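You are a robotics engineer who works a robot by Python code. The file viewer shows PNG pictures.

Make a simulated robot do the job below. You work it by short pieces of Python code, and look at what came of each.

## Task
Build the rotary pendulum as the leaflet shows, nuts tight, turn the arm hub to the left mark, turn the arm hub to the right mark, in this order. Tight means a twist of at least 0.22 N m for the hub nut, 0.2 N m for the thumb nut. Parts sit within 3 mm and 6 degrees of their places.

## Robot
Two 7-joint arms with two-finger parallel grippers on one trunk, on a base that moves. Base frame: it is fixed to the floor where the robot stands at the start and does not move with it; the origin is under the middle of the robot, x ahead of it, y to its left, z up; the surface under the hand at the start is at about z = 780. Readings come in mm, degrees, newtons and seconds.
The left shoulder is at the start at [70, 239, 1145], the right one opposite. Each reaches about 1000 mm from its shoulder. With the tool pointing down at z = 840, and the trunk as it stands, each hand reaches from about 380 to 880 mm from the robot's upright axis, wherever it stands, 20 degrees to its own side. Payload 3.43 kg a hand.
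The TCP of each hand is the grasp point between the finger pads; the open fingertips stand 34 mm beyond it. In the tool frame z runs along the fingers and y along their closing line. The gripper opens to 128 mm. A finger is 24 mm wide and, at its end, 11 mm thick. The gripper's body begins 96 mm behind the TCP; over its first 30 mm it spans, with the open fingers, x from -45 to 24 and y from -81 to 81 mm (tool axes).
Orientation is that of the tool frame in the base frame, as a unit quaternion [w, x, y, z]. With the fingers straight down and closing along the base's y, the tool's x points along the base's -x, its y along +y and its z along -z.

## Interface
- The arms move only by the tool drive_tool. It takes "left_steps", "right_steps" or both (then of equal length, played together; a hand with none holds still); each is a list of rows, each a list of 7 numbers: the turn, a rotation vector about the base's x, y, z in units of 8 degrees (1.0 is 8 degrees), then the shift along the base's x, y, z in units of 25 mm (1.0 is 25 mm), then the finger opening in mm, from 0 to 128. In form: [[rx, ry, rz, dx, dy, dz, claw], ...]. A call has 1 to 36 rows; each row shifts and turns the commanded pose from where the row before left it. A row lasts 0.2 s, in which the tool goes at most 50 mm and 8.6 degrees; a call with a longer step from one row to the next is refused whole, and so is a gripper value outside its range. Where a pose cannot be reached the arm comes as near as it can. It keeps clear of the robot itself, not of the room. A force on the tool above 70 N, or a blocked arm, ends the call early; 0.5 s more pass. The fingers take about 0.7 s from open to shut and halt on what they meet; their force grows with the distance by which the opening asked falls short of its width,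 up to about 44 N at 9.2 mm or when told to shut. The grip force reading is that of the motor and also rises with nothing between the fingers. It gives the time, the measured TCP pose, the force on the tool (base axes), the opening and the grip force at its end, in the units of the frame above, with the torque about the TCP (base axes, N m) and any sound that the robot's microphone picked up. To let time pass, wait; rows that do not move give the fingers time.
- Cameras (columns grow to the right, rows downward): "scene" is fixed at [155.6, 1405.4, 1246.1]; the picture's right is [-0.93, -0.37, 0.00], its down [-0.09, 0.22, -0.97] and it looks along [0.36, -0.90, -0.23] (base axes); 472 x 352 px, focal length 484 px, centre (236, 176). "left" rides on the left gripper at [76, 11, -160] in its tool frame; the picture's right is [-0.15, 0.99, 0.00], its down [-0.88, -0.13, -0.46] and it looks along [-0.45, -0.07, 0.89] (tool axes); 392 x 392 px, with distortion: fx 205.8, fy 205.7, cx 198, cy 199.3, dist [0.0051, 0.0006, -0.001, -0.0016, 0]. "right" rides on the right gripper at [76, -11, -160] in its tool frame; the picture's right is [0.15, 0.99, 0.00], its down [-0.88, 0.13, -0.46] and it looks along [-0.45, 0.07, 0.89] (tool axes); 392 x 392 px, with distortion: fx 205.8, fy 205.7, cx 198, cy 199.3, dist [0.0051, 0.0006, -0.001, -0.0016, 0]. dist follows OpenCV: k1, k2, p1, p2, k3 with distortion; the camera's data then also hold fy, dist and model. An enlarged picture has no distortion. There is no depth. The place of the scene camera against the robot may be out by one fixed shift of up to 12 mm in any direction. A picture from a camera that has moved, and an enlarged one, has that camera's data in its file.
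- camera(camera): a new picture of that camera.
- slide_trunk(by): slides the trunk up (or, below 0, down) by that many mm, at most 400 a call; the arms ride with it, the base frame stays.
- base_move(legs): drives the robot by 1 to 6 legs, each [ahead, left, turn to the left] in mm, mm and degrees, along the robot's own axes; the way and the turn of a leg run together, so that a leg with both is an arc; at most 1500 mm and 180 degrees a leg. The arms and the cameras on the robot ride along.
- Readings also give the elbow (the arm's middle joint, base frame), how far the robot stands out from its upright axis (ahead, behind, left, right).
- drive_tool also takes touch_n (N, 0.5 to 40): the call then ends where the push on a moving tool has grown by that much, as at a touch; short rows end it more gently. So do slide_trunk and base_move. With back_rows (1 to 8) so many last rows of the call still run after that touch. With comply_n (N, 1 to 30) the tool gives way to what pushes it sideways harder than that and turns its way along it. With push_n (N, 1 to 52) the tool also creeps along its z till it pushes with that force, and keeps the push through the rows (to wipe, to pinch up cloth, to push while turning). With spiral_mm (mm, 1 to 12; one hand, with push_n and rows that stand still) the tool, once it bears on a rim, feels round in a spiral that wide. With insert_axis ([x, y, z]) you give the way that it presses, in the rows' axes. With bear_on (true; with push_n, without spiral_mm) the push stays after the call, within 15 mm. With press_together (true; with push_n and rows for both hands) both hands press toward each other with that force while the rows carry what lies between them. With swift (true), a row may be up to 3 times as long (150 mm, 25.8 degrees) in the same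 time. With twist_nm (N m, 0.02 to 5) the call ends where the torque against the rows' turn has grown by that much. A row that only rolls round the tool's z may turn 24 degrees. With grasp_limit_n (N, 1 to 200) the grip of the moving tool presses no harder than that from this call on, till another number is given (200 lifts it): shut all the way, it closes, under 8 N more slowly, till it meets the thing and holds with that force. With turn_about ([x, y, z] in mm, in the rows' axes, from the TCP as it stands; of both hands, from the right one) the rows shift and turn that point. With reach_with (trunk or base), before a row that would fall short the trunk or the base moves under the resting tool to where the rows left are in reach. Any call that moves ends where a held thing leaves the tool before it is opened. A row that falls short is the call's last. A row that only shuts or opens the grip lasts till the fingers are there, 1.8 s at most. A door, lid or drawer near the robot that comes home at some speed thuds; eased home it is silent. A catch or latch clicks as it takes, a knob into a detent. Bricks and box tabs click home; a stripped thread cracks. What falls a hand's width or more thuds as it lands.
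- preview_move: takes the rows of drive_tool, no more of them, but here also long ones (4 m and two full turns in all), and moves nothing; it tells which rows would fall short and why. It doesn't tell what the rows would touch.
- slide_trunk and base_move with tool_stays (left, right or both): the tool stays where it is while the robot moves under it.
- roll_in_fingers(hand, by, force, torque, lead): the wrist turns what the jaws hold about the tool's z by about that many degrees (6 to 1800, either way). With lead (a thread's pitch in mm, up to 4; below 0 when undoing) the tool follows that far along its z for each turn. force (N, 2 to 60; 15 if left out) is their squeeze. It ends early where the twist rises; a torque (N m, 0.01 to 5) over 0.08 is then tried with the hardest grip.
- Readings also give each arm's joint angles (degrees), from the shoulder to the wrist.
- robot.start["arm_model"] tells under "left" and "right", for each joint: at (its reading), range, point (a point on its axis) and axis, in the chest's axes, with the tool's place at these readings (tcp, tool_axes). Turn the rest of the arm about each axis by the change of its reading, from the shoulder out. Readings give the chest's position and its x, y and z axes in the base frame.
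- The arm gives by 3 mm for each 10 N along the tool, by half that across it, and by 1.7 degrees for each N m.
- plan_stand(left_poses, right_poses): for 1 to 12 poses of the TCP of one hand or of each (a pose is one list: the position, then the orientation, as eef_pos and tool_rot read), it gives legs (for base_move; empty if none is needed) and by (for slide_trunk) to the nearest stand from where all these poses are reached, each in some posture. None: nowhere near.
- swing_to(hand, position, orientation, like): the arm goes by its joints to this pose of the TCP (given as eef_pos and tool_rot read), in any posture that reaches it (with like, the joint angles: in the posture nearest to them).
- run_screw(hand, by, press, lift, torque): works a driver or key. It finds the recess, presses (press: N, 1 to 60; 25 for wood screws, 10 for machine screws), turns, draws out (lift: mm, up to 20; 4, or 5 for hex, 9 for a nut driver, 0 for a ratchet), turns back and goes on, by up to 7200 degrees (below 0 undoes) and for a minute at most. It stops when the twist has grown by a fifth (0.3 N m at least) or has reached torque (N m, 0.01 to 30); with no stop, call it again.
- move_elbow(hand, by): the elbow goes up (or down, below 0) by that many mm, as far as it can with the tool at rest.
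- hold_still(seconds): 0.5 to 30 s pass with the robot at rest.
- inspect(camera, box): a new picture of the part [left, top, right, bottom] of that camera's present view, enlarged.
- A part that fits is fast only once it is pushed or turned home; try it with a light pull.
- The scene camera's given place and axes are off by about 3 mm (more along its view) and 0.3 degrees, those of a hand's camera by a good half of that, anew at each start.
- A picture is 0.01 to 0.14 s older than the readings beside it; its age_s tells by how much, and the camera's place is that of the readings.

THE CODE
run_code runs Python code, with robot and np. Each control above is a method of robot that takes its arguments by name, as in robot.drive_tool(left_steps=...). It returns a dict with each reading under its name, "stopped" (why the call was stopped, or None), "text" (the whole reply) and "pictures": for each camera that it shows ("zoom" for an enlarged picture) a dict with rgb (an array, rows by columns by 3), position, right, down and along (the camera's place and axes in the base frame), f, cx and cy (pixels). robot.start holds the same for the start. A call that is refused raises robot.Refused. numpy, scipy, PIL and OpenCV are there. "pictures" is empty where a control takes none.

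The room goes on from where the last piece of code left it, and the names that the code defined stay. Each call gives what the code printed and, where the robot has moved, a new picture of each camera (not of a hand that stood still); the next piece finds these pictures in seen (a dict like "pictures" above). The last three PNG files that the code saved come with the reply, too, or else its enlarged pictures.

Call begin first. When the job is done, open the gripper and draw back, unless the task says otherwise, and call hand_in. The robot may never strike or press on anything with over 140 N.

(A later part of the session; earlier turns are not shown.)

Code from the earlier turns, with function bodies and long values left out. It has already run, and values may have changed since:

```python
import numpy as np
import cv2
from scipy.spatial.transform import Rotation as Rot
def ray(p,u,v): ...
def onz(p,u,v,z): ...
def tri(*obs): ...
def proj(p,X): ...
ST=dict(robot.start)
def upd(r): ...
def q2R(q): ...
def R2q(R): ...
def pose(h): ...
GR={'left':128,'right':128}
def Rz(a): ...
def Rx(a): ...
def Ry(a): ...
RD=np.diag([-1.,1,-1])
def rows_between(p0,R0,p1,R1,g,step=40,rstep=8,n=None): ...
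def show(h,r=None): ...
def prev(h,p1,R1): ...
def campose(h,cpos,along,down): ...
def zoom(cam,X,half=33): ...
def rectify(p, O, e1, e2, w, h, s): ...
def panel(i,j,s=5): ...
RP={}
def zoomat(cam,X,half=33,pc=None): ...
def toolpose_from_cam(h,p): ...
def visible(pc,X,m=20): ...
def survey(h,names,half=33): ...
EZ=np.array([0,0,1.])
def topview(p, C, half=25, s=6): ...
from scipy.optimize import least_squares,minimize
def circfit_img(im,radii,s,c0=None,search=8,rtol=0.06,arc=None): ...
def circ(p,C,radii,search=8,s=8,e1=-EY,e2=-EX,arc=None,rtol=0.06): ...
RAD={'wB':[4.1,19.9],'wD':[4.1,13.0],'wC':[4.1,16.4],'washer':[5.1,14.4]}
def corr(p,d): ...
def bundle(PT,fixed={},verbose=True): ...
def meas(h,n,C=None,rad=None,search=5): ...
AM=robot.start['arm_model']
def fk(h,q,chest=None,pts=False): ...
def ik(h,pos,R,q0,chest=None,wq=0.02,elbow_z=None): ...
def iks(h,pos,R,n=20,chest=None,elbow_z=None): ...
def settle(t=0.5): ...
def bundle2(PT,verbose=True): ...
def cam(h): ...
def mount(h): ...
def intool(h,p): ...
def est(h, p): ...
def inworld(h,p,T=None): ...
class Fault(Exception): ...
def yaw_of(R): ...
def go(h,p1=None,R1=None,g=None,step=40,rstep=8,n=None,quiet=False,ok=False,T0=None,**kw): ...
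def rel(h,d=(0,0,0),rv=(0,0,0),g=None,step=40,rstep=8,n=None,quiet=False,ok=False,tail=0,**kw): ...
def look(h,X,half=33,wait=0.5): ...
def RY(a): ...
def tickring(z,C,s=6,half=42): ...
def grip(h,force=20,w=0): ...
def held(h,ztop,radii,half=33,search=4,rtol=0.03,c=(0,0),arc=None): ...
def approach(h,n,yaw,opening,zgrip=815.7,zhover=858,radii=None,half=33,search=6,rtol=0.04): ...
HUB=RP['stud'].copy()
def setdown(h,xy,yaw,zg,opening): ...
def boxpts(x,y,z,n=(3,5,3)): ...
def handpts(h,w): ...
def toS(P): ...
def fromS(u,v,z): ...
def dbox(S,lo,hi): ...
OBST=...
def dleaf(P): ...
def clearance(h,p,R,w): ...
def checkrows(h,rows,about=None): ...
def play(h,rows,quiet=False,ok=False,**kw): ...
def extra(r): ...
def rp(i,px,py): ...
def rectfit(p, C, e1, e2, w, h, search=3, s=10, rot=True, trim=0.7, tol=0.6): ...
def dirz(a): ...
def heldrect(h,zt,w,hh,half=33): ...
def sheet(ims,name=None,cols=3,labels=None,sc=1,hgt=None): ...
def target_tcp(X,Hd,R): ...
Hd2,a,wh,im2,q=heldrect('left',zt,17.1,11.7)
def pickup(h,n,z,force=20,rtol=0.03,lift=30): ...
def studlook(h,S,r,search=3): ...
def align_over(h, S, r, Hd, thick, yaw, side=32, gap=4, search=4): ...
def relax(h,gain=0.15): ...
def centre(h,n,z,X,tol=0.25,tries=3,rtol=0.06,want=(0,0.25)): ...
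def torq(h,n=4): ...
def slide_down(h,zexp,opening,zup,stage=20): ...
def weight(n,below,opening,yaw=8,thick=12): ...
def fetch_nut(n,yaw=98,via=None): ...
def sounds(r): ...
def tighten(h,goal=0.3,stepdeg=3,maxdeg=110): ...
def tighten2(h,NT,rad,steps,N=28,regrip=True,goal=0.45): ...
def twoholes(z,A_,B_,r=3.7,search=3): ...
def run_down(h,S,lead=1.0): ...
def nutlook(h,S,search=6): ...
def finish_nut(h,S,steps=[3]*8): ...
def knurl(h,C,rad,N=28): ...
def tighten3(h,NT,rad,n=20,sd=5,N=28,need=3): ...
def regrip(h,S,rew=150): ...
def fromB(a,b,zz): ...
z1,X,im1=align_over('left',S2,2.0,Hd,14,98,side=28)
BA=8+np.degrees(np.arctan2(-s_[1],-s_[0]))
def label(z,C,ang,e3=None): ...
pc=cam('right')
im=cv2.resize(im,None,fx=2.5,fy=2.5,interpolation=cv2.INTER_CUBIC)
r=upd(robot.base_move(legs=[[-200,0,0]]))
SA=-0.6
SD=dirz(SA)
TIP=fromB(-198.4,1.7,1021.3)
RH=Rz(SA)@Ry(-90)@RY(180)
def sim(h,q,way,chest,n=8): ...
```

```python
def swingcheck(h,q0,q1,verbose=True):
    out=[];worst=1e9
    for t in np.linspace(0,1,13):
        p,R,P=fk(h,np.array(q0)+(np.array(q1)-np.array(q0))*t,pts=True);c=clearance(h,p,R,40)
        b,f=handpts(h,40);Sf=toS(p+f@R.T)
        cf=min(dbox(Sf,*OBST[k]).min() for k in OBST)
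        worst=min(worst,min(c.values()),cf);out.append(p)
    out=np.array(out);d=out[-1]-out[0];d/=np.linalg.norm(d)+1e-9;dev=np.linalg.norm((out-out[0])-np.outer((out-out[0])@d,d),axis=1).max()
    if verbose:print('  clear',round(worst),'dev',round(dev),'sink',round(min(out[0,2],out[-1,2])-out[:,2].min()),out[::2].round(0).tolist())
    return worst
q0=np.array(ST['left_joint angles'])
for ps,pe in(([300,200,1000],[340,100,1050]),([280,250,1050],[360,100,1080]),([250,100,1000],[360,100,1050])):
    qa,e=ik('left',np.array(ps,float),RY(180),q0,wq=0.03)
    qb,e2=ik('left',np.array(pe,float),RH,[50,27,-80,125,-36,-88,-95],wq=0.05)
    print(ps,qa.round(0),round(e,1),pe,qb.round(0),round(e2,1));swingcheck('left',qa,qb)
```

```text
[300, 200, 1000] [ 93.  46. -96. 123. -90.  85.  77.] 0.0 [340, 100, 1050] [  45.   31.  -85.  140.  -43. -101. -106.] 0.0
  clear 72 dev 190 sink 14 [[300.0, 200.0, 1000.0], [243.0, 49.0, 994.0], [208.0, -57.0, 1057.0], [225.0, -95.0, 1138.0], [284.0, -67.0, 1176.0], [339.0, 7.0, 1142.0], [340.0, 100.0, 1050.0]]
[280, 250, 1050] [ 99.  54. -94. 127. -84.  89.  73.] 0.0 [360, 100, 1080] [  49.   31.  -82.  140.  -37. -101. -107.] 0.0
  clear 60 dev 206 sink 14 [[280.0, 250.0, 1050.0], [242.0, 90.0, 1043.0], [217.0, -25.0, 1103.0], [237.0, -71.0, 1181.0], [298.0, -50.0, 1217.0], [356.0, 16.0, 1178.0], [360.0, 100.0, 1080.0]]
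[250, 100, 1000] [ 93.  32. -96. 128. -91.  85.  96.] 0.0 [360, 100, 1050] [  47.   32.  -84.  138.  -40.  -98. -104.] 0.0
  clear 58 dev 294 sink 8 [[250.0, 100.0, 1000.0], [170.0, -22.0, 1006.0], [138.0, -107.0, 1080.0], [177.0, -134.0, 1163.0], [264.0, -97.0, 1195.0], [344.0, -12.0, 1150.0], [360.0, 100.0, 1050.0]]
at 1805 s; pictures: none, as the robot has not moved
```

```python
for k in('bar','wstud','studs','block','weights'):OBST.pop(k,None)
OBB={'bar':((-146,-19,996),(126,19,1040)),'weights':((75,-25,1000),(125,25,1072)),'block':((-146,-17,1000),(-60,17,1055)),'shaft':((-199,-5,1015),(-145,8,1027))}
def toB(P):
    d=np.array(P,float)-[HUB[0],HUB[1],0];return np.stack([d@dirz(BA),d@dirz(BA+90),d[...,2]],-1)
FINGB=[True]
def clearance(h,p,R,w):
    b,f=handpts(h,w);out={}
    Pb=p+b@R.T;Pf=p+f@R.T;Sb=toS(Pb);Sf=toS(Pf);Bb=toB(Pb);Bf=toB(Pf)
    for k,(lo,hi) in OBST.items():
        out['body-'+k]=dbox(Sb,lo,hi).min()
        if k in('wall','stand'):out['finger-'+k]=dbox(Sf,lo,hi).min()
    for k,(lo,hi) in OBB.items():
        out['body-'+k]=dbox(Bb,lo,hi).min()-8
        if FINGB[0]:out['finger-'+k]=dbox(Bf,lo,hi).min()
    out['body-leaf']=dleaf(Pb).min();out['finger-leaf']=dleaf(Pf).min()
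    return out
go('right',[250,-430,1200],RY(-40),step=25,quiet=True)
def lean_move(n,Rt,dest,ztop,radii,ztip,pre,opening=42,rtol=0.05):
    zt_=Rt[:,2];C=RP[n].copy();C[2]=ztop
    go('left',C-zt_*75+pre,Rt,g=opening,step=15,quiet=True)
    go('left',C-zt_*75,Rt,step=8,touch_n=6,quiet=True)
    z=look('left',C);X,rs,im=circ(z,C,radii,search=6,rtol=rtol);print(X,rs)
    Tg=np.array([X[0],X[1],ztip])-34*zt_
    go('left',Tg-zt_*16,Rt,T0=z['T'],step=6,touch_n=5,quiet=True)
    z=look('left',C);X,rs,im=circ(z,X,radii,search=3,rtol=rtol);print(X,rs)
    Tg=np.array([X[0],X[1],ztip])-34*zt_
    go('left',Tg,Rt,T0=z['T'],step=3,touch_n=4,quiet=True)
    grip('left',12)
    rel('left',[0,0,12],step=4,quiet=True);rel('left',-zt_*30,step=8,quiet=True)
    z1=look('left',pose('left')[0]+zt_*28)
    go('left',C-zt_*75+pre,Rt,step=12,quiet=True)
    d2=np.array([dest[0],dest[1],ztip])-34*zt_
    go('left',d2+[0,0,45],Rt,step=20,quiet=True)
    go('left',d2+[0,0,7],Rt,step=10,quiet=True)
    r=rel('left',[0,0,-11],step=1.0,touch_n=3,ok=True,quiet=True);settle();print('down',pose('left')[0],d2,r['stopped'] and 'touch')
    rel('left',g=opening,tail=1,quiet=True);p=pose('left')[0]+34*zt_
    rel('left',[0,0,20],step=7,quiet=True);rel('left',[0,0,30],step=15,quiet=True)
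    C=np.array([p[0],p[1],ztop]);z2=look('left',C);X,rs,im2=circ(z2,C,radii,search=4,rtol=rtol);print(n,X,rs);RP[n]=X
    return [z,z1,z2]
go('left',[350,230,960],RY(90),step=20,quiet=True)
go('left',[340,230,930],RY(0),step=20,quiet=True)
Rt=Ry(-16)@RD
print(min(clearance('left',np.array([409,71,784.5])-34*Rt[:,2],Rt,42).items(),key=lambda kv:kv[1]))
ims=lean_move('collarA',Rt,[425,320],790,[5.3,9.9],784.6,np.array([-30,40,0]))
sheet(ims,hgt=400)
```

```text
('body-shaft', np.float64(58.77451757757518))
[405.11  71.49 790.  ] [5.32 9.95]
[404.59  71.51 790.  ] [5.33 9.97]
left t 1823.7 pos [395.8  69.9 817.2] z [ 0.27  0.   -0.96] y [0. 1. 0.] F [0.2, 0.1, -0.4] T [0.01, -0.01, -0.03] w 18.9 gf 10.8 stop None
down [415.4 319.9 816. ] [415.63 320.   817.28] touch
collarA [425.35 321.02 790.  ] [5.31 9.97]
at 1839 s; pictures: scene, right, left, s060.png
```

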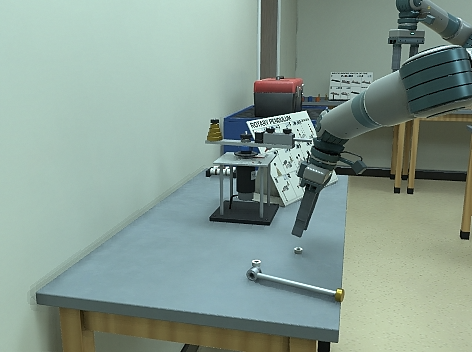

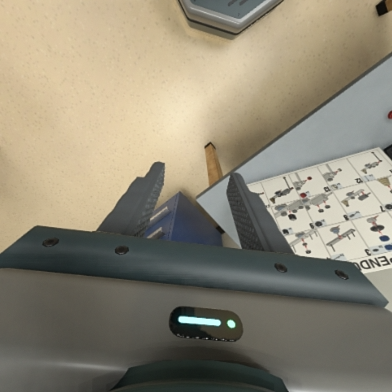

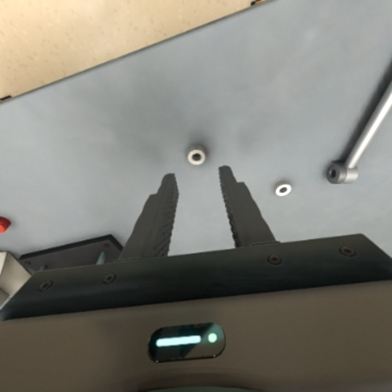

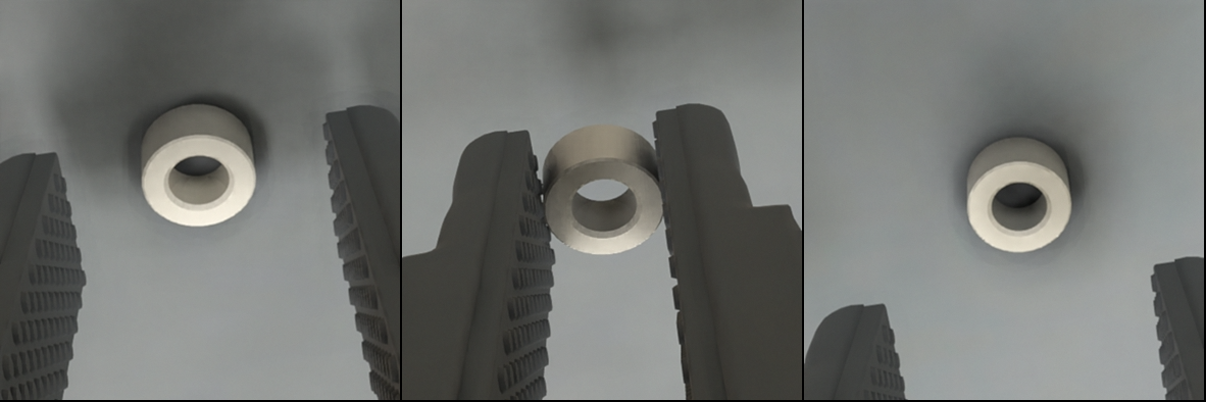

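```python
Rt=Rz(10)@Ry(-25)@RD
print(min(clearance('left',np.array([491,17.5,786.6])-34*Rt[:,2],Rt,42).items(),key=lambda kv:kv[1]))
go('left',[380,280,880],Rt,step=15,quiet=True)
go('left',[385,30,880],Rt,step=20,quiet=True)
z=look('left',RP['red']);obs=[]
X,rs,im=circ(z,[491,17.5,797],[9.2],search=7,rtol=0.08);print(X,rs);RP['red']=X
zs=zoomat('scene',X,30)
sheet([z,im,zs],hgt=400)
```

```text
('finger-leaf', np.float64(44.74776475890004))
[488.86  17.28 797.  ] [9.29]
at 1844 s; pictures: scene, left, s061.png
```

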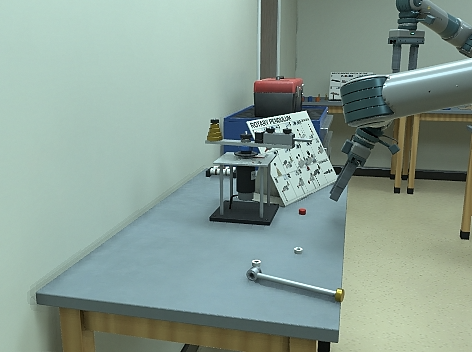

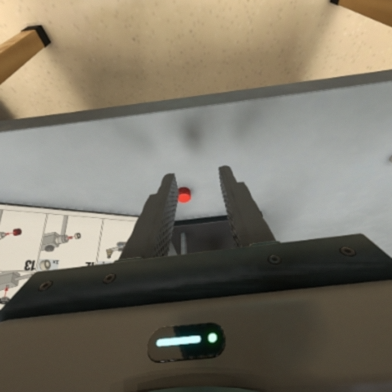

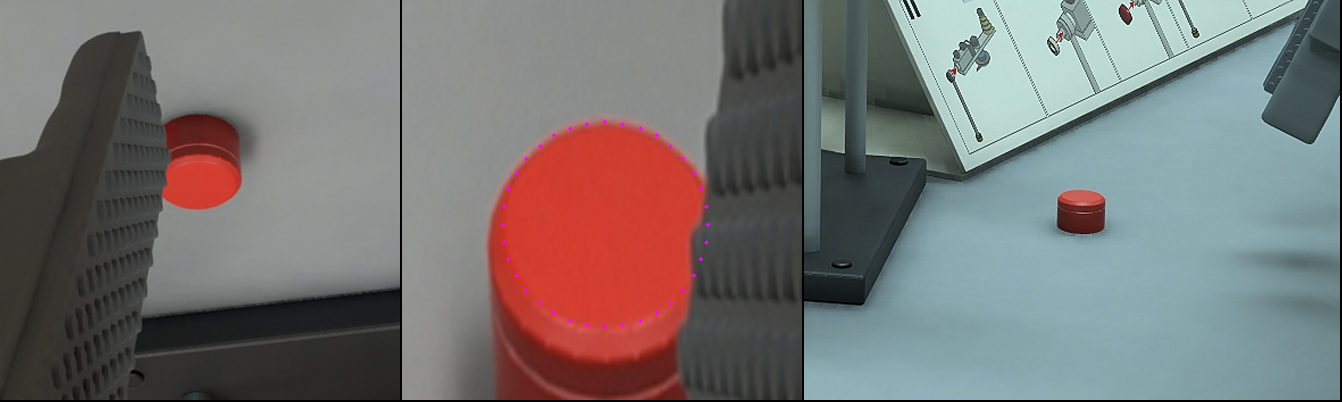

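```python
RP['red']=np.array([491,17.5,796.])
ims=lean_move('red',Rt,[500,290],796,[9.3],786.8,np.array([-75,0,0]),opening=44,rtol=0.08)
sheet(ims,hgt=400)
```

```text
[489.74  17.4  796.  ] [9.46]
[489.7   17.05 796.  ] [9.35]
left t 1855.7 pos [474.   14.8 818.7] z [ 0.41  0.07 -0.91] y [-0.17  0.99  0.  ] F [-0.1, 0.1, 0.2] T [-0.04, 0.01, 0.0] w 20.9 gf 12.7 stop None
down [486.3 287.9 818.7] [485.85 287.5  817.61] touch
red [502.24 291.48 796.  ] [9.34]
at 1871 s; pictures: scene, left, s062.png
```

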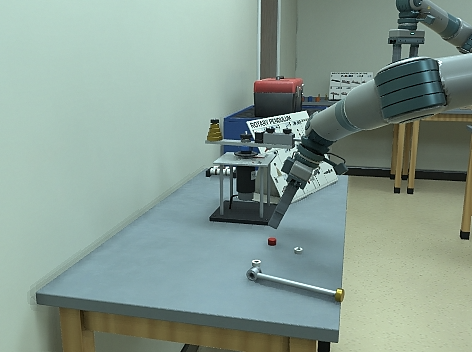

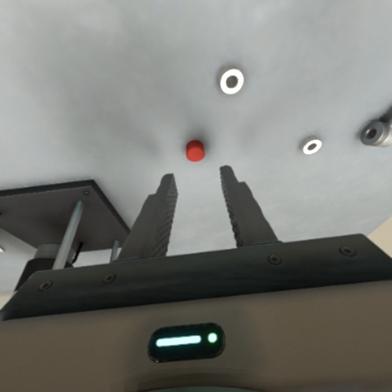

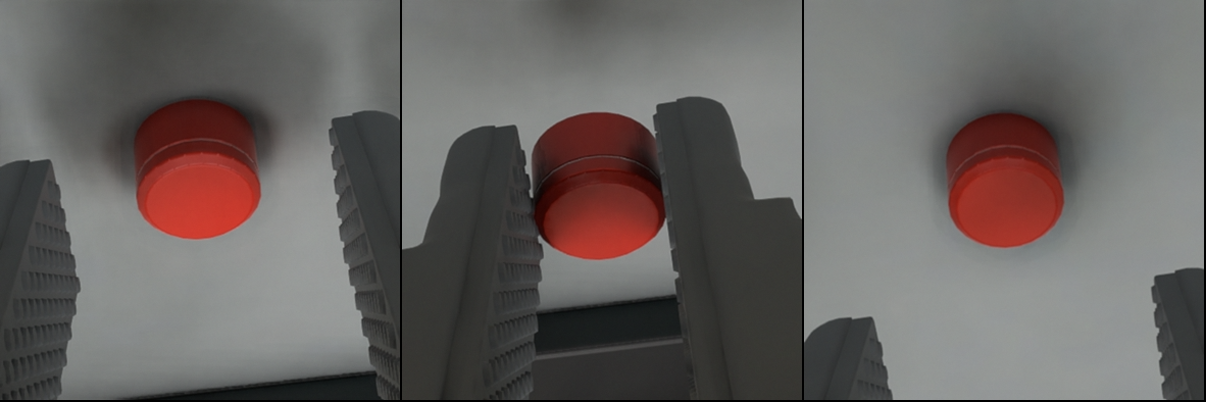

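```python
go('left',[425,321,900],RY(10),step=15,quiet=True)
go('left',[425,321,900],RY(95),quiet=True)
go('left',[425,321,900],RY(180),quiet=True)
RAD['collarA']=RAD['collarB']=[5.3,9.95]
z,X,im=approach('left','collarA',180,40,zgrip=815.3,rtol=0.03)
z,X=centre('left','collarA',z,X,tol=0.4,tries=2,rtol=0.03,want=(0,0.3))
Hd,im0=pickup('left','collarA',z,force=25)
go('left',[400,300,900],RY(180),step=15,quiet=True)
go('left',[330,250,1000],RY(180),step=20,quiet=True)
qa=np.array(ST['left_joint angles']);PE=np.array([350,80,1040.])
qb,e2=ik('left',PE,RH,[50,27,-80,125,-36,-88,-95],wq=0.05);print(qa,qb.round(0),e2);swingcheck('left',qa,qb)
sheet([im,im0],hgt=400)
```

```text
collarA hover [425.63 320.47 790.  ] [ 5.3 10. ] [425.72 321.46 857.78]
collarA near [425.52 320.73 790.  ] [5.3  9.99] [425.29 321.54 833.49]
collarA down [425.5  319.88 790.  ] [5.3  9.97] [424.85 320.05 815.14] in tool [ 0.7   0.05 25.14]
  centre [-0.08 -0.29 24.91] 814.9057009679642
  centre [-0.15  0.42 25.15] 815.1483986318235
collarA held [-0.22  0.44 25.12] [5.37 9.83] w 18.6 F [-0.03, -0.13, 0.07]
[ 92.9  50.6 -95.  118.  -90.   86.4  67.4] [  46.   28.  -85.  136.  -43. -100. -105.] 0.020433514317793475
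  clear 70 dev 113 sink 16 [[327.0, 249.0, 1003.0], [290.0, 84.0, 990.0], [260.0, -35.0, 1045.0], [269.0, -85.0, 1120.0], [314.0, -67.0, 1159.0], [356.0, -2.0, 1128.0], [350.0, 80.0, 1040.0]]
at 1892 s; pictures: scene, left, s063.png
```

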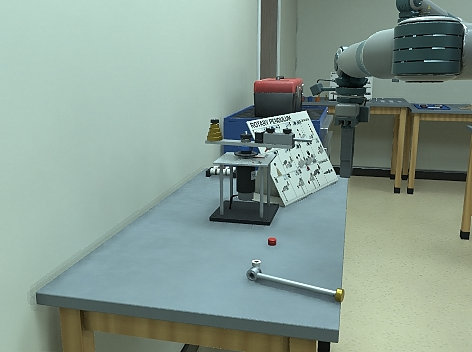

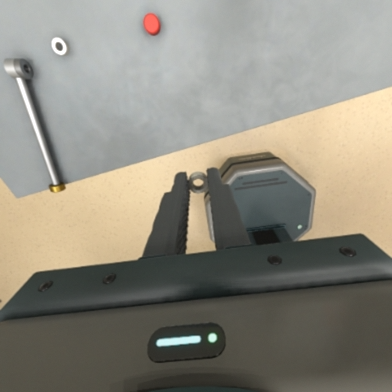

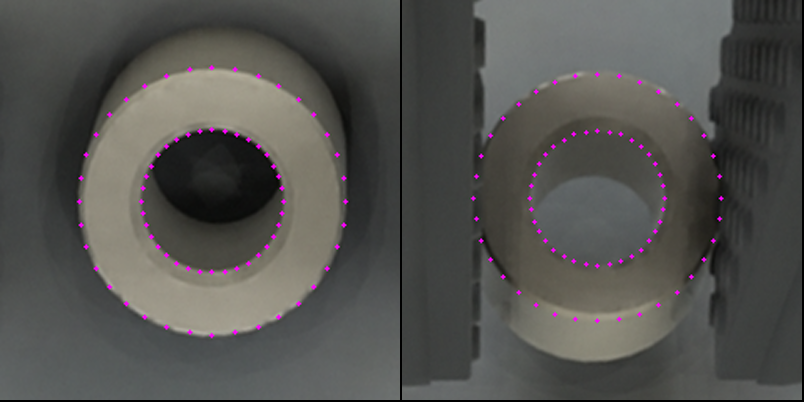

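```python
RC=[6.1,9.65]
Hd,rs,im0,q=held('left',25.12,RC,rtol=0.025);print(Hd,rs)
r=upd(robot.swing_to(hand='left',position=PE.tolist(),orientation=R2q(RH),like=[float(v) for v in qb]))
show('left');extra(r);print(ST['left_joint angles'],ST['left_elbow'])
settle()
Hd2,rs,im1,q=held('left',25.12,RC,rtol=0.025);print(Hd2,rs)
sheet([im0,im1],hgt=400)
```

```text
[-0.7   0.29 25.12] [5.8  9.56]
Traceback (most recent call last):
  File "code109", line 4, in <module>
    r=upd(robot.swing_to(hand='left',position=PE.tolist(),orientation=R2q(RH),like=[float(v) for v in qb]))
          ~~~~~~~~~~~~~~^^^^^^^^^^^^^^^^^^^^^^^^^^^^^^^^^^^^^^^^^^^^^^^^^^^^^^^^^^^^^^^^^^^^^^^^^^^^^^^^^^
Refused: it found no way there; nothing moved
at 1892 s; pictures: scene, 2340_zoom.png
```

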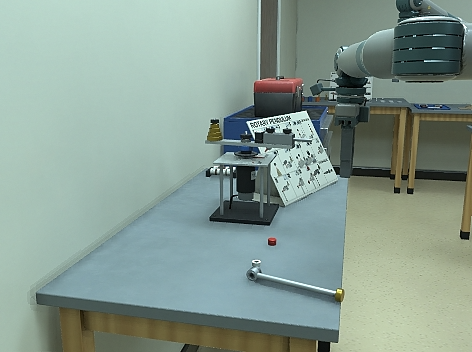

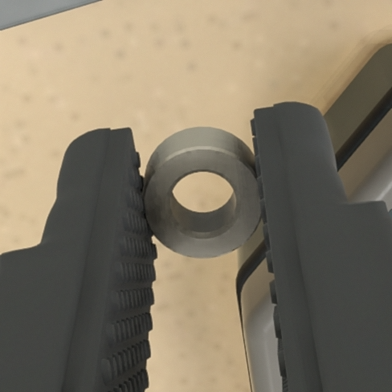

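```python
def segdev(h,q0,q1):
    P=np.array([fk(h,q0+(q1-q0)*t)[0] for t in np.linspace(0,1,17)]);a,b=P[0],P[-1];d=b-a
    s_=np.clip((P-a)@d/(d@d),0,1);return np.linalg.norm(P-a-np.outer(s_,d),axis=1).max(),min(a[2],b[2])-P[:,2].min()
print(segdev('left',qa,qb))
for f in(0.3,0.35,0.65,0.7):
    qm=qa+(qb-qa)*f;p,R=fk('left',qm);print(f,qm.round(0),p.round(0),segdev('left',qa,qm),segdev('left',qm,qb))
```

```text
(np.float64(205.16505422634486), np.float64(16.908639306771306))
0.3 [ 79.  44. -92. 124. -76.  31.  16.] [ 263.  -17. 1031.] (np.float64(30.398371047440204), np.float64(17.267282933188653)) (np.float64(145.7128418487488), np.float64(0.0))
0.35 [ 76.  43. -92. 124. -73.  21.   7.] [ 259.  -44. 1053.] (np.float64(39.87032183444902), np.float64(17.287827733575114)) (np.float64(122.92478494177043), np.float64(0.0))
0.65 [ 62.  36. -89. 130. -59. -35. -45.] [ 308.  -71. 1158.] (np.float64(104.32025798625557), np.float64(17.039516857784747)) (np.float64(36.45702711440921), np.float64(0.0))
0.7 [ 60.  35. -88. 131. -57. -44. -53.] [ 324.  -56. 1158.] (np.float64(113.55014620242704), np.float64(16.645137495809877)) (np.float64(27.17857218900769), np.float64(0.0))
at 1892 s; pictures: none, as the robot has not moved
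```

```python
def swingq(h,q,p=None,R=None):
    if p is None:p,R=fk(h,q)
    if swingcheck(h,ST[h+'_joint angles'],q,False)<30: raise Fault('swing too near')
    r=upd(robot.swing_to(hand=h,position=[float(v) for v in p],orientation=R2q(R),like=[float(v) for v in q]))
    show(h);extra(r);print(ST[h+'_joint angles'],ST[h+'_elbow'])
    if r['stopped']:raise Fault('swing stopped')
QM=qa+(qb-qa)*0.7;QA=qa.copy();QB=qb.copy()
swingq('left',QM)
swingq('left',QB,PE,RH)
settle()
Hd2,rs,im1,q=held('left',25.12,RC,rtol=0.025);print(Hd2,rs)
sheet([im0,im1],hgt=400)
```

```text
Traceback (most recent call last):
  File "code111", line 9, in <module>
    swingq('left',QM)
    ~~~~~~^^^^^^^^^^^
  File "code111", line 5, in swingq
    r=upd(robot.swing_to(hand=h,position=[float(v) for v in p],orientation=R2q(R),like=[float(v) for v in q]))
          ~~~~~~~~~~~~~~^^^^^^^^^^^^^^^^^^^^^^^^^^^^^^^^^^^^^^^^^^^^^^^^^^^^^^^^^^^^^^^^^^^^^^^^^^^^^^^^^^^^^
Refused: it found no way there; nothing moved
at 1892 s; pictures: scene
```

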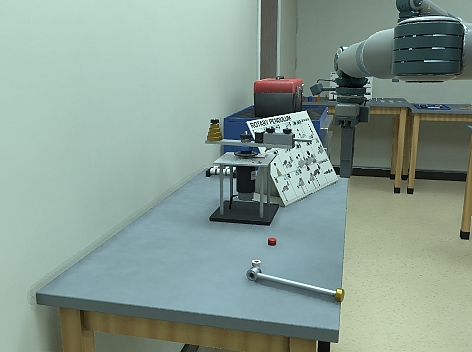

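```python
print(ST['right_joint angles'],ST['right_elbow'],pose('right')[0])
def rows_q(h,q0,q1,n):
    rows=[];T=[fk(h,np.array(q0)+(np.array(q1)-np.array(q0))*t) for t in np.linspace(0,1,n+1)]
    for (p0,R0),(p1,R1) in zip(T[:-1],T[1:]): rows+=rows_between(p0,R0,p1,R1,GR[h],n=1)
    return rows
rows=rows_q('left',QA,QB,34);print(np.linalg.norm(np.array(rows)[:,:3],axis=1).max()*8,np.linalg.norm(np.array(rows)[:,3:6],axis=1).max()*25)
print(robot.preview_move(left_steps=rows)['text'])
print(robot.plan_stand(left_poses=[[*map(float,TIP-SD*70),*R2q(RH)],[*map(float,TIP+SD*18),*R2q(RH)]])['text'])
```

```text
[111.0, 72.9, -82.7, 117.3, -71.5, 111.0, -92.0] [13.9, -639.4, 1304.2] [ 249.6 -429.8 1198.6]
8.377196359620578 31.912688804512833
every row is in reach
legs: []
by: 0.0
at 1892 s; pictures: scene
```

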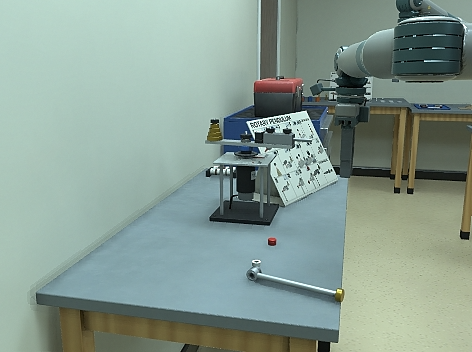

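```python
for k in range(0,34,9):
    play('left',rows[k:k+9],quiet=True);print(pose('left')[0],ST['left_joint angles'],ST['left_elbow'],ST['left_gripper_width'])
go('left',PE,RH,step=10)
settle()
Hd2,rs,im1,q=held('left',25.12,RC,rtol=0.025);print(Hd2,rs)
sheet([im0,im1],hgt=400)
```

```text
[ 272.1    8.  1012.8] [71.6, 44.2, -80.6, 123.0, -82.1, 45.3, 24.4] [181.6, 515.1, 1142.4] 18.6
[ 277.1  -83.8 1128.4] [44.8, 34.0, -60.6, 128.0, -113.7, 13.7, 17.9] [140.9, 454.0, 993.9] 18.6
[ 352.6  -18.  1137.8] [5.1, -5.1, -21.5, 133.0, -155.1, 31.6, -2.5] [-66.1, 188.7, 819.2] 18.6
left t 1901.0 pos [ 354.1   -9.8 1133.6] z [ 0.81 -0.49  0.33] y [-0.57 -0.77  0.27] F [0.3, 0.1, 0.6] T [0.02, -0.02, 0.03] w 18.6 gf 25.9 stop None
  >> left hand out of reach, approached as far as the arm can: row 1 (row 1: the arm would meet the robot's body; short by 6.0 mm and 2.0 degrees)
[3.3, -8.2, -20.0, 133.5, -157.6, 32.9, -5.4]
Traceback (most recent call last):
  File "code113", line 3, in <module>
    play('left',rows[k:k+9],quiet=True);print(pose('left')[0],ST['left_joint angles'],ST['left_elbow'],ST['left_gripper_width'])
    ~~~~^^^^^^^^^^^^^^^^^^^^^^^^^^^^^^^
  File "code44", line 50, in play
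    show(h);extra(r);print(ST[h+'_joint angles']);raise Fault('move did not finish')
                                                  ^^^^^^^^^^^^^^^^^^^^^^^^^^^^^^^^^^
Fault: move did not finish
at 1901 s; pictures: scene, left
```

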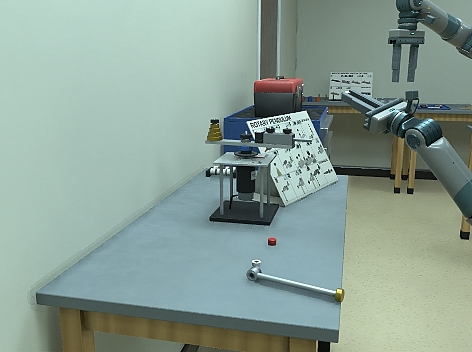

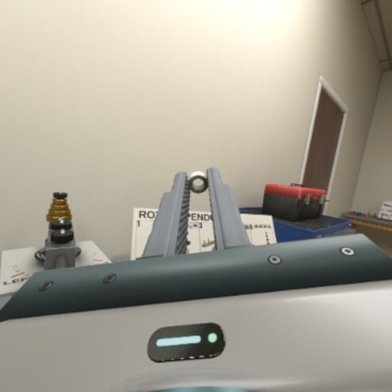

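```python
qc=np.array(ST['left_joint angles']);cands=[]
for pe in([350,60,1060],[360,20,1080],[370,80,1090]):
    for seed in([20,14,-43,130,-45,-70,-125],[40,27,-75,130,-43,-90,-105],[4,8,-36,127,134,53,43]):
        q,e=ik('left',np.array(pe,float),RH,seed,wq=0.05)
        print(pe,q.round(0),round(e,1),'dev',np.round(segdev('left',qc,q)),'clear',round(swingcheck('left',qc,q,False)),fk('left',q,pts=True)[2][3].round(0));cands.append((pe,q))
```

```text
[350, 60, 1060] [  17.   13.  -51.  137.  -46.  -76. -136.] 0.0 dev [164.   0.] clear 72 [ 13. 304. 846.]
[350, 60, 1060] [  41.   24.  -77.  137.  -43.  -98. -114.] 0.0 dev [208.   0.] clear 72 [138. 379. 943.]
[350, 60, 1060] [  8.   3. -40. 137. 136.  65.  32.] 0.0 dev [319.   0.] clear 72 [-50. 239. 823.]
[360, 20, 1080] [  21.    6.  -53.  134.  -47.  -79. -139.] 0.0 dev [170.   0.] clear 77 [ 39. 256. 851.]
[360, 20, 1080] [  44.   17.  -76.  134.  -41. -100. -117.] 0.0 dev [214.   0.] clear 77 [163. 331. 947.]
[360, 20, 1080] [ 11.  -3. -42. 134. 134.  67.  29.] 0.0 dev [317.   0.] clear 77 [-29. 191. 830.]
[370, 80, 1090] [  22.   14.  -48.  138.  -39.  -79. -138.] 0.0 dev [185.   0.] clear 72 [ 47. 317. 863.]
[370, 80, 1090] [  45.   26.  -73.  138.  -36.  -97. -114.] 0.0 dev [216.   0.] clear 72 [154. 397. 968.]
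[370, 80, 1090] [ 13.   5. -37. 138. 143.  69.  30.] 0.0 dev [341.   0.] clear 72 [ -8. 252. 834.]
at 1901 s; pictures: none, as the robot has not moved
```

```python
r=upd(robot.move_elbow(hand='left',by=50));show('left');extra(r);print(ST['left_joint angles'],ST['left_elbow'])
qc=np.array(ST['left_joint angles'])
for pe in([360,30,1060],[360,0,1040],[350,60,1060]):
    seed=np.array([qc[0],qc[1],qc[2],132,-50,-75,-130])
    q,e=ik('left',np.array(pe,float),RH,seed,wq=0.05)
    print(pe,q.round(0),round(e,1),'dev',np.round(segdev('left',qc,q)),'clear',round(swingcheck('left',qc,q,False)))
    try:
        swingq('left',q,np.array(pe,float),RH);break
    except robot.Refused as ex_: print('refused',ex_)
```

```text
left t 1901.4 pos [ 357.1  -10.7 1134. ] z [ 0.81 -0.49  0.33] y [-0.57 -0.77  0.27] F [-0.7, 0.5, -0.9] T [0.0, 0.02, -0.02] w 18.6 gf 25.4 stop None
  >> left hand out of reach, approached as far as the arm can: row 1
[3.4, -8.2, -20.0, 133.5, -157.6, 33.0, -5.4] [-78.4, 167.8, 823.4]
[360, 30, 1060] [   9.   -0.  -42.  133.  -47.  -64. -147.] 0.0 dev [140.   0.] clear 65
refused it found no way there; nothing moved
[360, 0, 1040] [   8.   -3.  -44.  128.  -52.  -61. -144.] 0.0 dev [118.   0.] clear 75
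refused it found no way there; nothing moved
[350, 60, 1060] [   8.    3.  -40.  137.  -44.  -65. -148.] 0.0 dev [152.   0.] clear 72
refused it found no way there; nothing moved
at 1901 s; pictures: scene
```

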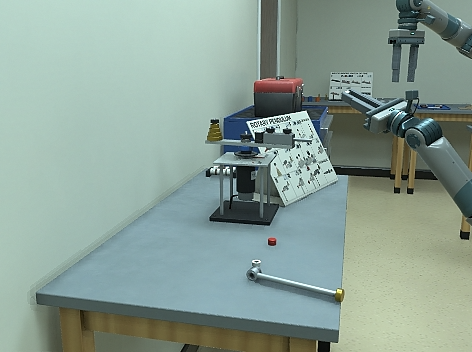

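```python
back=[[-v for v in r_[:6]]+[r_[6]] for r_ in rows[:27][::-1]]
play('left',back[:10],quiet=True);print(pose('left')[0],ST['left_joint angles'],ST['left_elbow'])
lo,hi=np.array(AM['left']['range']).T
def best_margin(ch,p,R,seed):
    def res(q):
        pp,Rt=fk('left',q,ch);m=np.minimum(q-lo,hi-q)
        return np.concatenate([pp-p,Rot.from_matrix(Rt@R.T).as_rotvec(degrees=True)*3,0.01*np.maximum(0,35-m)**1.5])
    s=least_squares(res,np.clip(seed,lo+1,hi-1),bounds=(lo,hi),max_nfev=40)
    return s.x,np.linalg.norm(s.fun[:6]),np.minimum(s.x-lo,hi-s.x).min()
for bx,by,zc in((-200,0,940),(-280,0,940),(-280,0,860),(-200,150,940),(-200,150,1040),(-250,150,940),(-200,250,1040),(-200,250,1140)):
    ch=(np.array([bx,by,zc],float),np.eye(3));o=[]
    for tp in(TIP-SD*55-[0,0,28],TIP+SD*18):
        q,e,m=best_margin(ch,tp,RH,np.array([115,20,-110,125,-150,95,110.]));o.append((q.round(0).tolist(),round(e,1),round(m)))
    print(bx,by,zc,o)
```

```text
[ 275.2  -74.3 1111.2] [24.5, 16.9, -29.9, 129.1, -104.9, 49.9, 0.1] [67.1, 349.0, 876.9]
-200 0 940 [([136.0, 16.0, -130.0, 139.0, -155.0, 96.0, 136.0], np.float64(0.1), 5), ([132.0, 21.0, -126.0, 127.0, -157.0, 86.0, 125.0], np.float64(0.1), 7)]
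-280 0 940 [([129.0, 20.0, -128.0, 127.0, -161.0, 87.0, 127.0], np.float64(0.1), 3), ([127.0, 21.0, -126.0, 113.0, -161.0, 75.0, 121.0], np.float64(0.1), 3)]
-280 0 860 [([135.0, 23.0, -122.0, 124.0, -153.0, 81.0, 119.0], np.float64(0.0), 11), ([133.0, 22.0, -122.0, 109.0, -153.0, 70.0, 113.0], np.float64(0.0), 11)]
-200 150 940 [([136.0, -5.0, -123.0, 124.0, -140.0, 95.0, 139.0], np.float64(0.0), 18), ([132.0, -0.0, -122.0, 113.0, -145.0, 87.0, 129.0], np.float64(0.0), 19)]
-200 150 1040 [([124.0, -10.0, -129.0, 124.0, -147.0, 104.0, 146.0], np.float64(0.1), 11), ([124.0, -5.0, -129.0, 114.0, -152.0, 93.0, 138.0], np.float64(0.0), 12)]
-250 150 940 [([132.0, -2.0, -124.0, 117.0, -145.0, 91.0, 134.0], np.float64(0.0), 19), ([129.0, 1.0, -123.0, 105.0, -148.0, 81.0, 125.0], np.float64(0.0), 16)]
-200 250 1040 [([121.0, -19.0, -122.0, 109.0, -144.0, 103.0, 138.0], np.float64(0.1), 4), ([119.0, -14.0, -122.0, 100.0, -149.0, 94.0, 130.0], np.float64(0.0), 9)]
-200 250 1140 [([108.0, -22.0, -129.0, 105.0, -151.0, 108.0, 141.0], np.float64(0.1), 1), ([109.0, -18.0, -129.0, 97.0, -154.0, 97.0, 135.0], np.float64(0.1), 5)]
at 1904 s; pictures: scene, left
```

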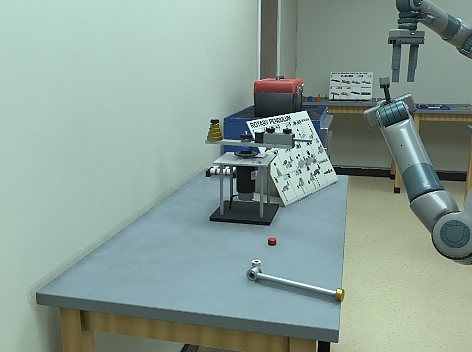

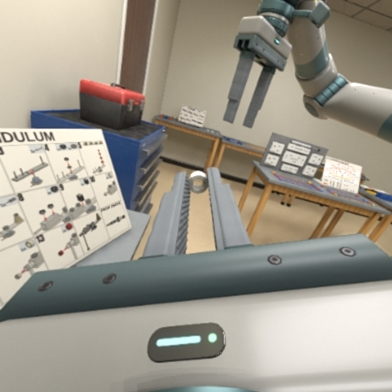

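```python
qc=np.array(ST['left_joint angles'])
for dq in([0,0,0,0,0,-85,0],[0,0,0,0,0,-70,0],[0,0,0,0,0,-25,0]):
    q=qc+dq;p,R=fk('left',q);print(q,p.round(0),np.round(segdev('left',qc,q)),round(swingcheck('left',qc,q,False)))
    try:
        swingq('left',q);break
    except robot.Refused as ex_: print('refused',ex_)
```

```text
[  24.5   16.9  -29.9  129.1 -104.9  -35.1    0.1] [ 327.  161. 1321.] [62.  0.] 132
refused it found no way there; nothing moved
[  24.5   16.9  -29.9  129.1 -104.9  -20.1    0.1] [ 332.  101. 1311.] [43.  0.] 132
refused it found no way there; nothing moved
[  24.5   16.9  -29.9  129.1 -104.9   24.9    0.1] [ 307.  -43. 1205.] [6. 0.] 132
refused it found no way there; nothing moved
at 1904 s; pictures: scene
```

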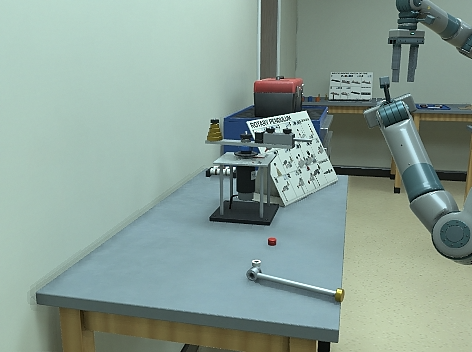

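```python
def jrows(h,dq,n):
    q=np.array(ST[h+'_joint angles']);return rows_q(h,q,q+np.array(dq,float),n)
rws=jrows('left',[0,0,0,0,0,-85,0],11)
print(robot.preview_move(left_steps=rws)['text'])
play('left',jrows('left',[0,0,0,0,0,-32,0],4),quiet=True);print(pose('left')[0],ST['left_joint angles'],ST['left_elbow'])
play('left',jrows('left',[0,0,0,0,0,-50,0],6),quiet=True);print(pose('left')[0],ST['left_joint angles'],ST['left_elbow'])
```

```text
every row is in reach
[ 317.7  -24.9 1224.2] [19.5, 7.1, -20.6, 129.2, -101.7, 31.0, -7.0] [40.9, 283.4, 850.7]
[ 351.1  150.6 1307.5] [19.6, 6.7, -20.6, 129.1, -102.8, -19.1, -6.5] [41.3, 276.1, 852.5]
at 1907 s; pictures: scene, left
```

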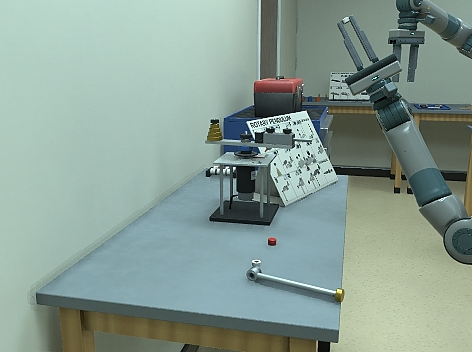

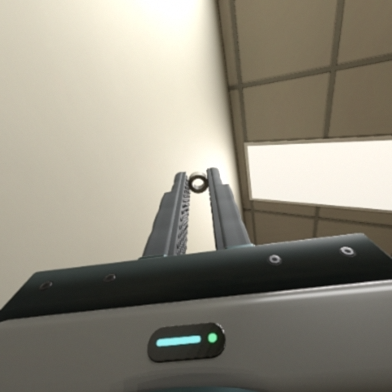

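```python
def jpath(h,pe,Re,seed,chunk=6,maxit=12):
    for it in range(maxit):
        q=np.array(ST[h+'_joint angles'])
        sd=np.array(seed,float);sd[:3]=(sd[:3]+q[:3])/2
        qt,e=ik(h,np.array(pe,float),Re,sd,wq=0.05)
        n=max(1,int(np.ceil(np.abs(qt-q).max()/4.5)))
        while True:
            rws=rows_q(h,q,qt,n);a=np.array(rws)
            if np.linalg.norm(a[:,:3],axis=1).max()*8<8.4 and np.linalg.norm(a[:,3:6],axis=1).max()*25<40:break
            n+=2
        if swingcheck(h,q,qt,False)<25: raise Fault('path too near')
        play(h,rws[:chunk],quiet=True);print(pose(h)[0],ST[h+'_joint angles'],ST[h+'_elbow'])
        if n<=chunk:break
    go(h,pe,Re,step=10)
play('left',jrows('left',[4,6,-6,0,10,-35,-15],6),quiet=True);print(pose('left')[0],ST['left_joint angles'],ST['left_elbow'])
jpath('left',PE,RH,[30,20,-60,135,-45,-85,-120],chunk=8)
settle()
Hd2,rs,im1,q=held('left',25.12,RC,rtol=0.025);print(Hd2,rs)
sheet([im0,im1],hgt=400)
```

```text
[ 351.1  253.7 1290.9] [17.3, -6.3, -10.6, 128.8, -102.8, -29.5, -16.1] [25.4, 185.2, 846.4]
[ 362.2  212.7 1257.6] [14.0, -7.2, -16.5, 131.5, -85.7, -32.0, -53.1] [4.2, 176.9, 836.3]
[ 373.8  150.9 1200.9] [11.3, -3.6, -26.3, 133.9, -66.0, -41.9, -93.2] [-17.9, 194.4, 829.3]
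[ 364.6   82.6 1081.7] [9.7, 7.4, -40.0, 135.8, -49.0, -59.9, -129.7] [-37.1, 274.7, 825.4]
[ 352.6   81.7 1038. ] [9.2, 10.9, -43.1, 136.7, -44.7, -66.5, -139.2] [-39.0, 294.9, 823.5]
left t 1918.0 pos [ 350.6   79.3 1039.5] z [ 1.   -0.01  0.  ] y [-0.01 -1.    0.  ] F [0.3, 0.4, -0.2] T [-0.01, -0.01, -0.01] w 18.6 gf 25.5 stop None
[-0.74  0.31 25.12] [5.92 9.7 ]
at 1918 s; pictures: scene, left, s064.png
```

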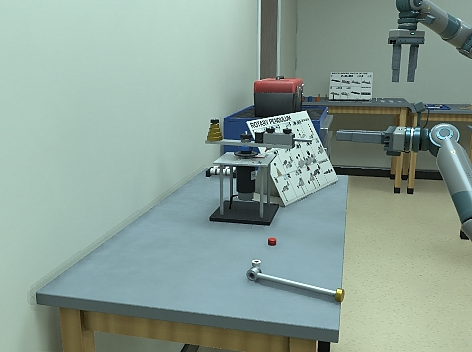

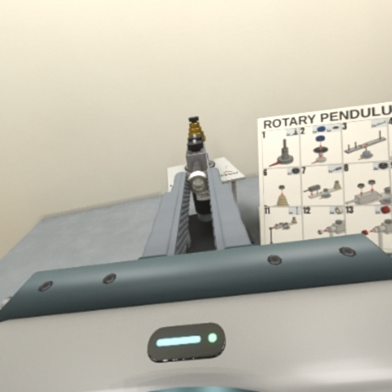

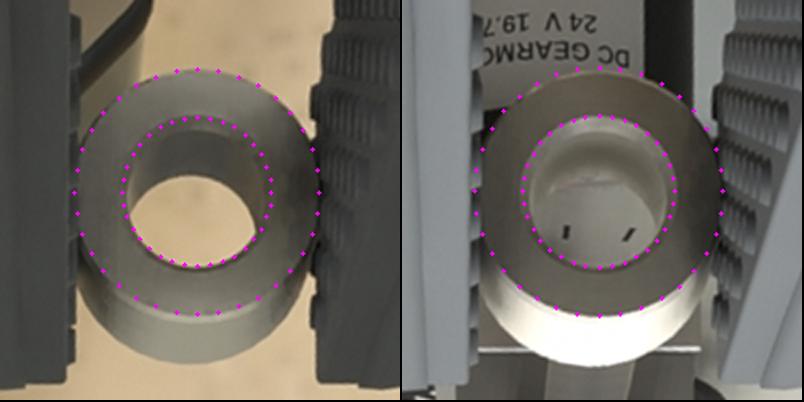

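```python
Hd=np.array([-0.72,0.3,25.12]);FINGB[0]=False
SL=dirz(SA+90)
def tiplook(h,T_,r=3.3,search=4):
    z=look(h,T_,33);X,rs,im=circ(z,T_,[r],search=search,s=14,e1=-SL,e2=-EZ,rtol=0.15);return z,X,rs,im
p=TIP-SD*(35.1+6)-[0,0,22]
go('left',p-SD*25,RH,step=10,quiet=True)
go('left',p,RH,step=4,touch_n=3,quiet=True)
z,X,rs,im=tiplook('left',TIP);t,R=z['T'];print(X,rs,t,R[:,2].round(3).tolist(),R[:,1].round(3).tolist(),R.T@(X-t),ST['left_joint angles'])
zs=zoomat('scene',TIP,30)
sheet([z,im,zs],hgt=450)
```

```text
[ 454.32   81.94 1021.92] [3.27] [413.01  81.6  999.47] [1.0, -0.01, 0.0] [-0.01, -1.0, -0.001] [22.44 -0.77 41.31] [12.0, 11.9, -40.6, 125.1, -44.5, -58.6, -131.9]
at 1923 s; pictures: scene, left, s065.png
```

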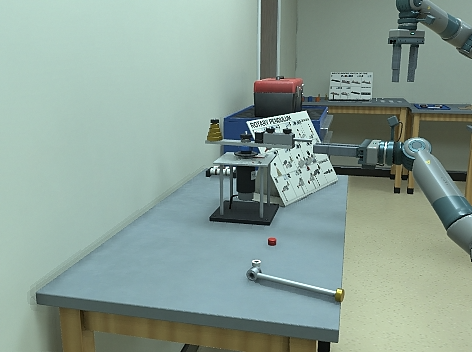

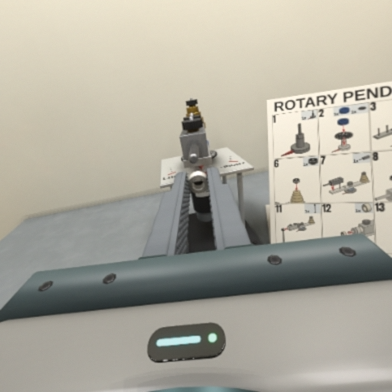

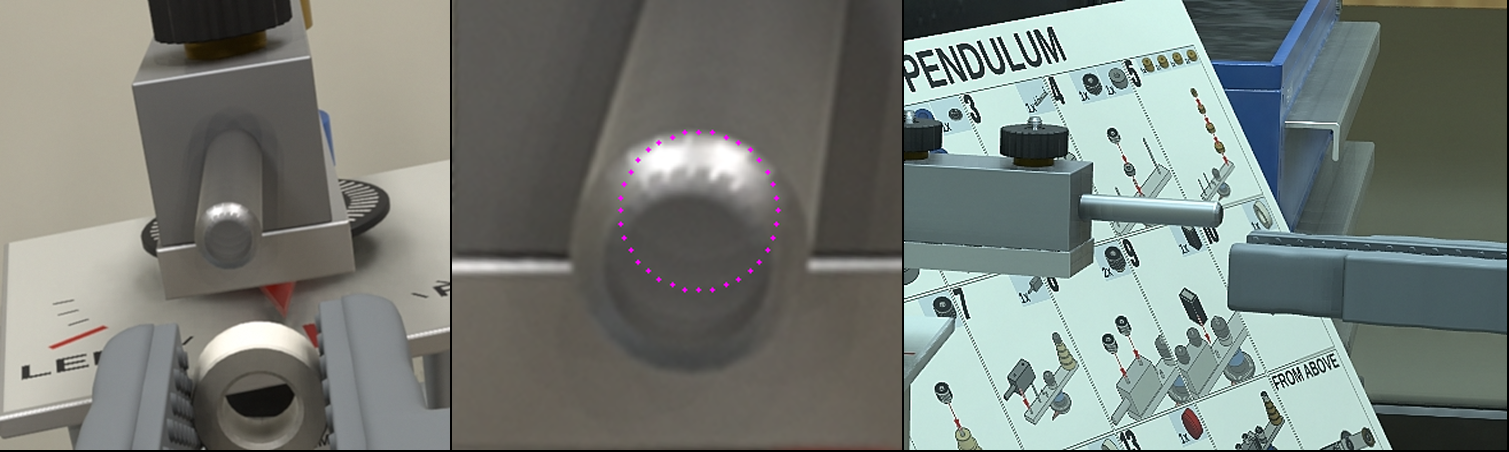

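```python
def tiplook(h,T_,search=3):
    z=look(h,T_,33);X,rs,im=circ(z,T_+SD*1.7,[4.92],search=search,s=14,e1=-SL,e2=-EZ,rtol=0.03);return z,X-SD*1.7,rs,im
TIP[2]=1020
z,X,rs,im=tiplook('left',TIP);t,R=z['T'];print(X,rs,t,R.T@(X-t))
dd=X-(t+R@Hd);dd-=SD*(dd@SD);print(dd)
if abs(X[2]-1019.7)<1.3:
    rel('left',dd,step=5,quiet=True,touch_n=3)
    zs=zoomat('scene',TIP,30)
    r=rel('left',SD*16,step=0.8,touch_n=2.5,ok=True)
    z2=look('left',TIP,33);print(z2['T'][0],ST['left_mean force'])
    zs2=zoomat('scene',TIP,30)
    sheet([im,zs,z2,zs2],hgt=450,cols=2)
else: sheet([im])
```

```text
[ 454.33   82.56 1019.81] [4.96] [412.98  81.72 999.53] [20.24 -1.21 41.36]
[ 0.02  1.52 20.97]
left t 1929.6 pos [ 428.8   84.  1019.7] z [ 1.   -0.01 -0.  ] y [-0.01 -1.   -0.  ] F [-0.4, -0.1, 0.7] T [-0.02, -0.04, -0.02] w 18.6 gf 26.4 stop None
[ 429.36   84.2  1020.3 ] [0.17, -0.24, 0.16]
at 1930 s; pictures: scene, left, s066.png
```

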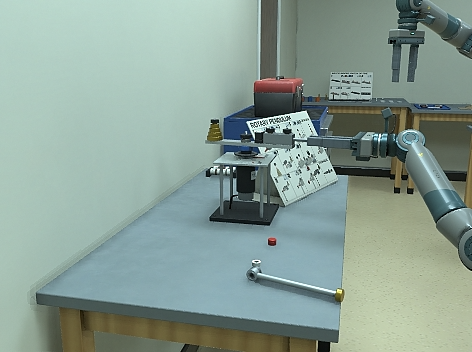

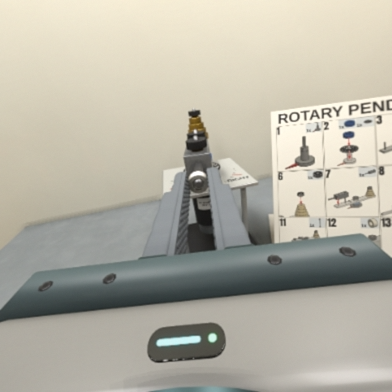

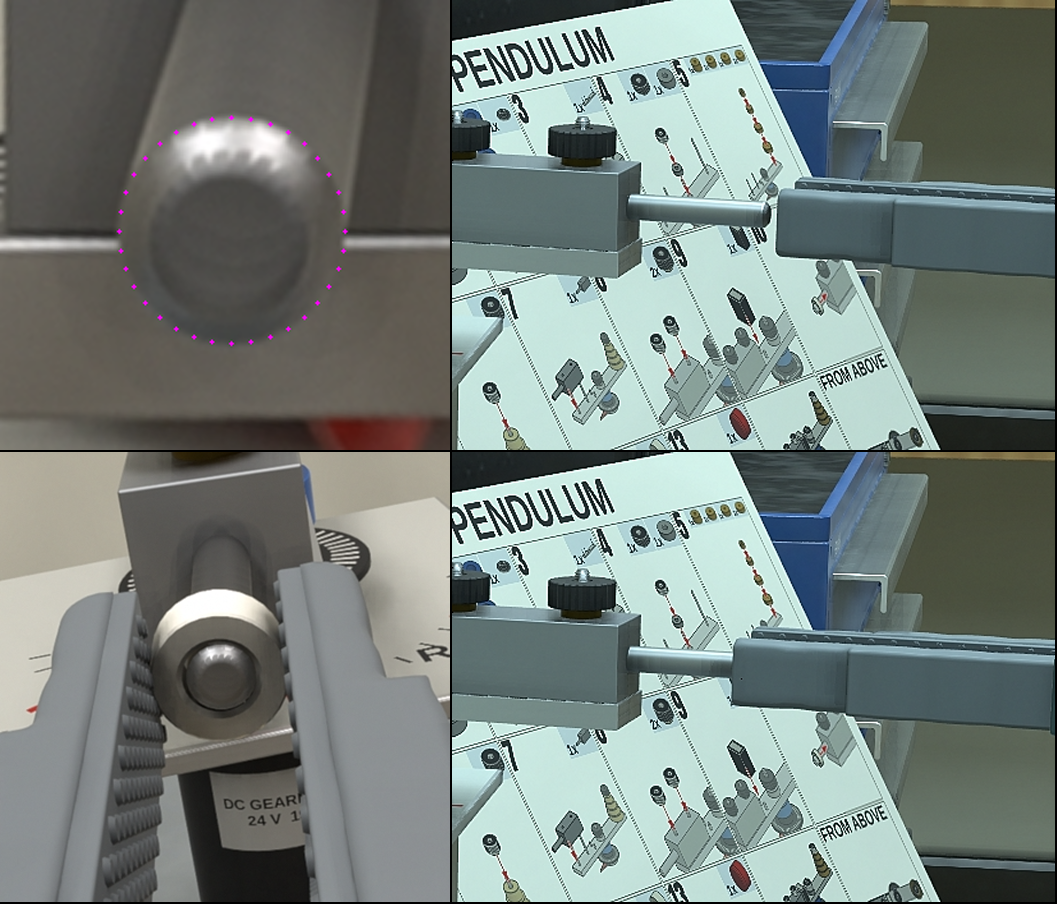

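```python
def relax_ax(h,gain=0.15):
    f=np.array(ST[h+'_mean force']);f=f-SD*(f@SD);return f*gain
def slide_in(h,dist_exp,fwd=4):
    s0=pose(h)[0]@SD;goal=s0+dist_exp
    while True:
        d=min(16,goal-5-pose(h)[0]@SD)
        if d<2:break
        r=rel(h,relax_ax(h)+SD*d,step=2,touch_n=5,ok=True,quiet=True);settle();print('  ',pose(h)[0],ST[h+'_mean force'],sounds(r),r['stopped'] and 'STOP')
        if r['stopped']:return r
    r=rel(h,relax_ax(h)+SD*(goal+fwd-pose(h)[0]@SD),step=0.7,touch_n=4,ok=True,quiet=True);settle();print('  end',est(h,cam(h))[0],ST[h+'_mean force'],sounds(r),r['stopped'] and 'touch')
    return r
r=slide_in('left',472.6-429.2)
if r['stopped'] and pose('left')[0][0]>470:
    rel('left',g=40,tail=1,quiet=True)
    rel('left',-SD*30,step=5,quiet=True);rel('left',-SD*60,step=12,quiet=True)
z=look('left',TIP+SD*45,33);zs=zoomat('scene',TIP+SD*30,30)
sheet([z,zs],hgt=500)
```

```text
[ 446.2   85.6 1020.9] [-0.14, -0.73, 0.43] [] None
   [ 461.9   84.8 1020.7] [-0.36, -0.8, -0.43] [] None
   [ 467.5   84.  1021.2] [-0.13, -0.22, 0.74] [] None
  end [ 472.06   83.01 1020.62] [-2.05, 0.12, -0.03] ["stopped in row 12 (left hand): the force on the tool changed by as much as was asked; the commanded pose now lies on the row's line, as far along as the tool got"] touch
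at 1945 s; pictures: scene, left, s067.png
```

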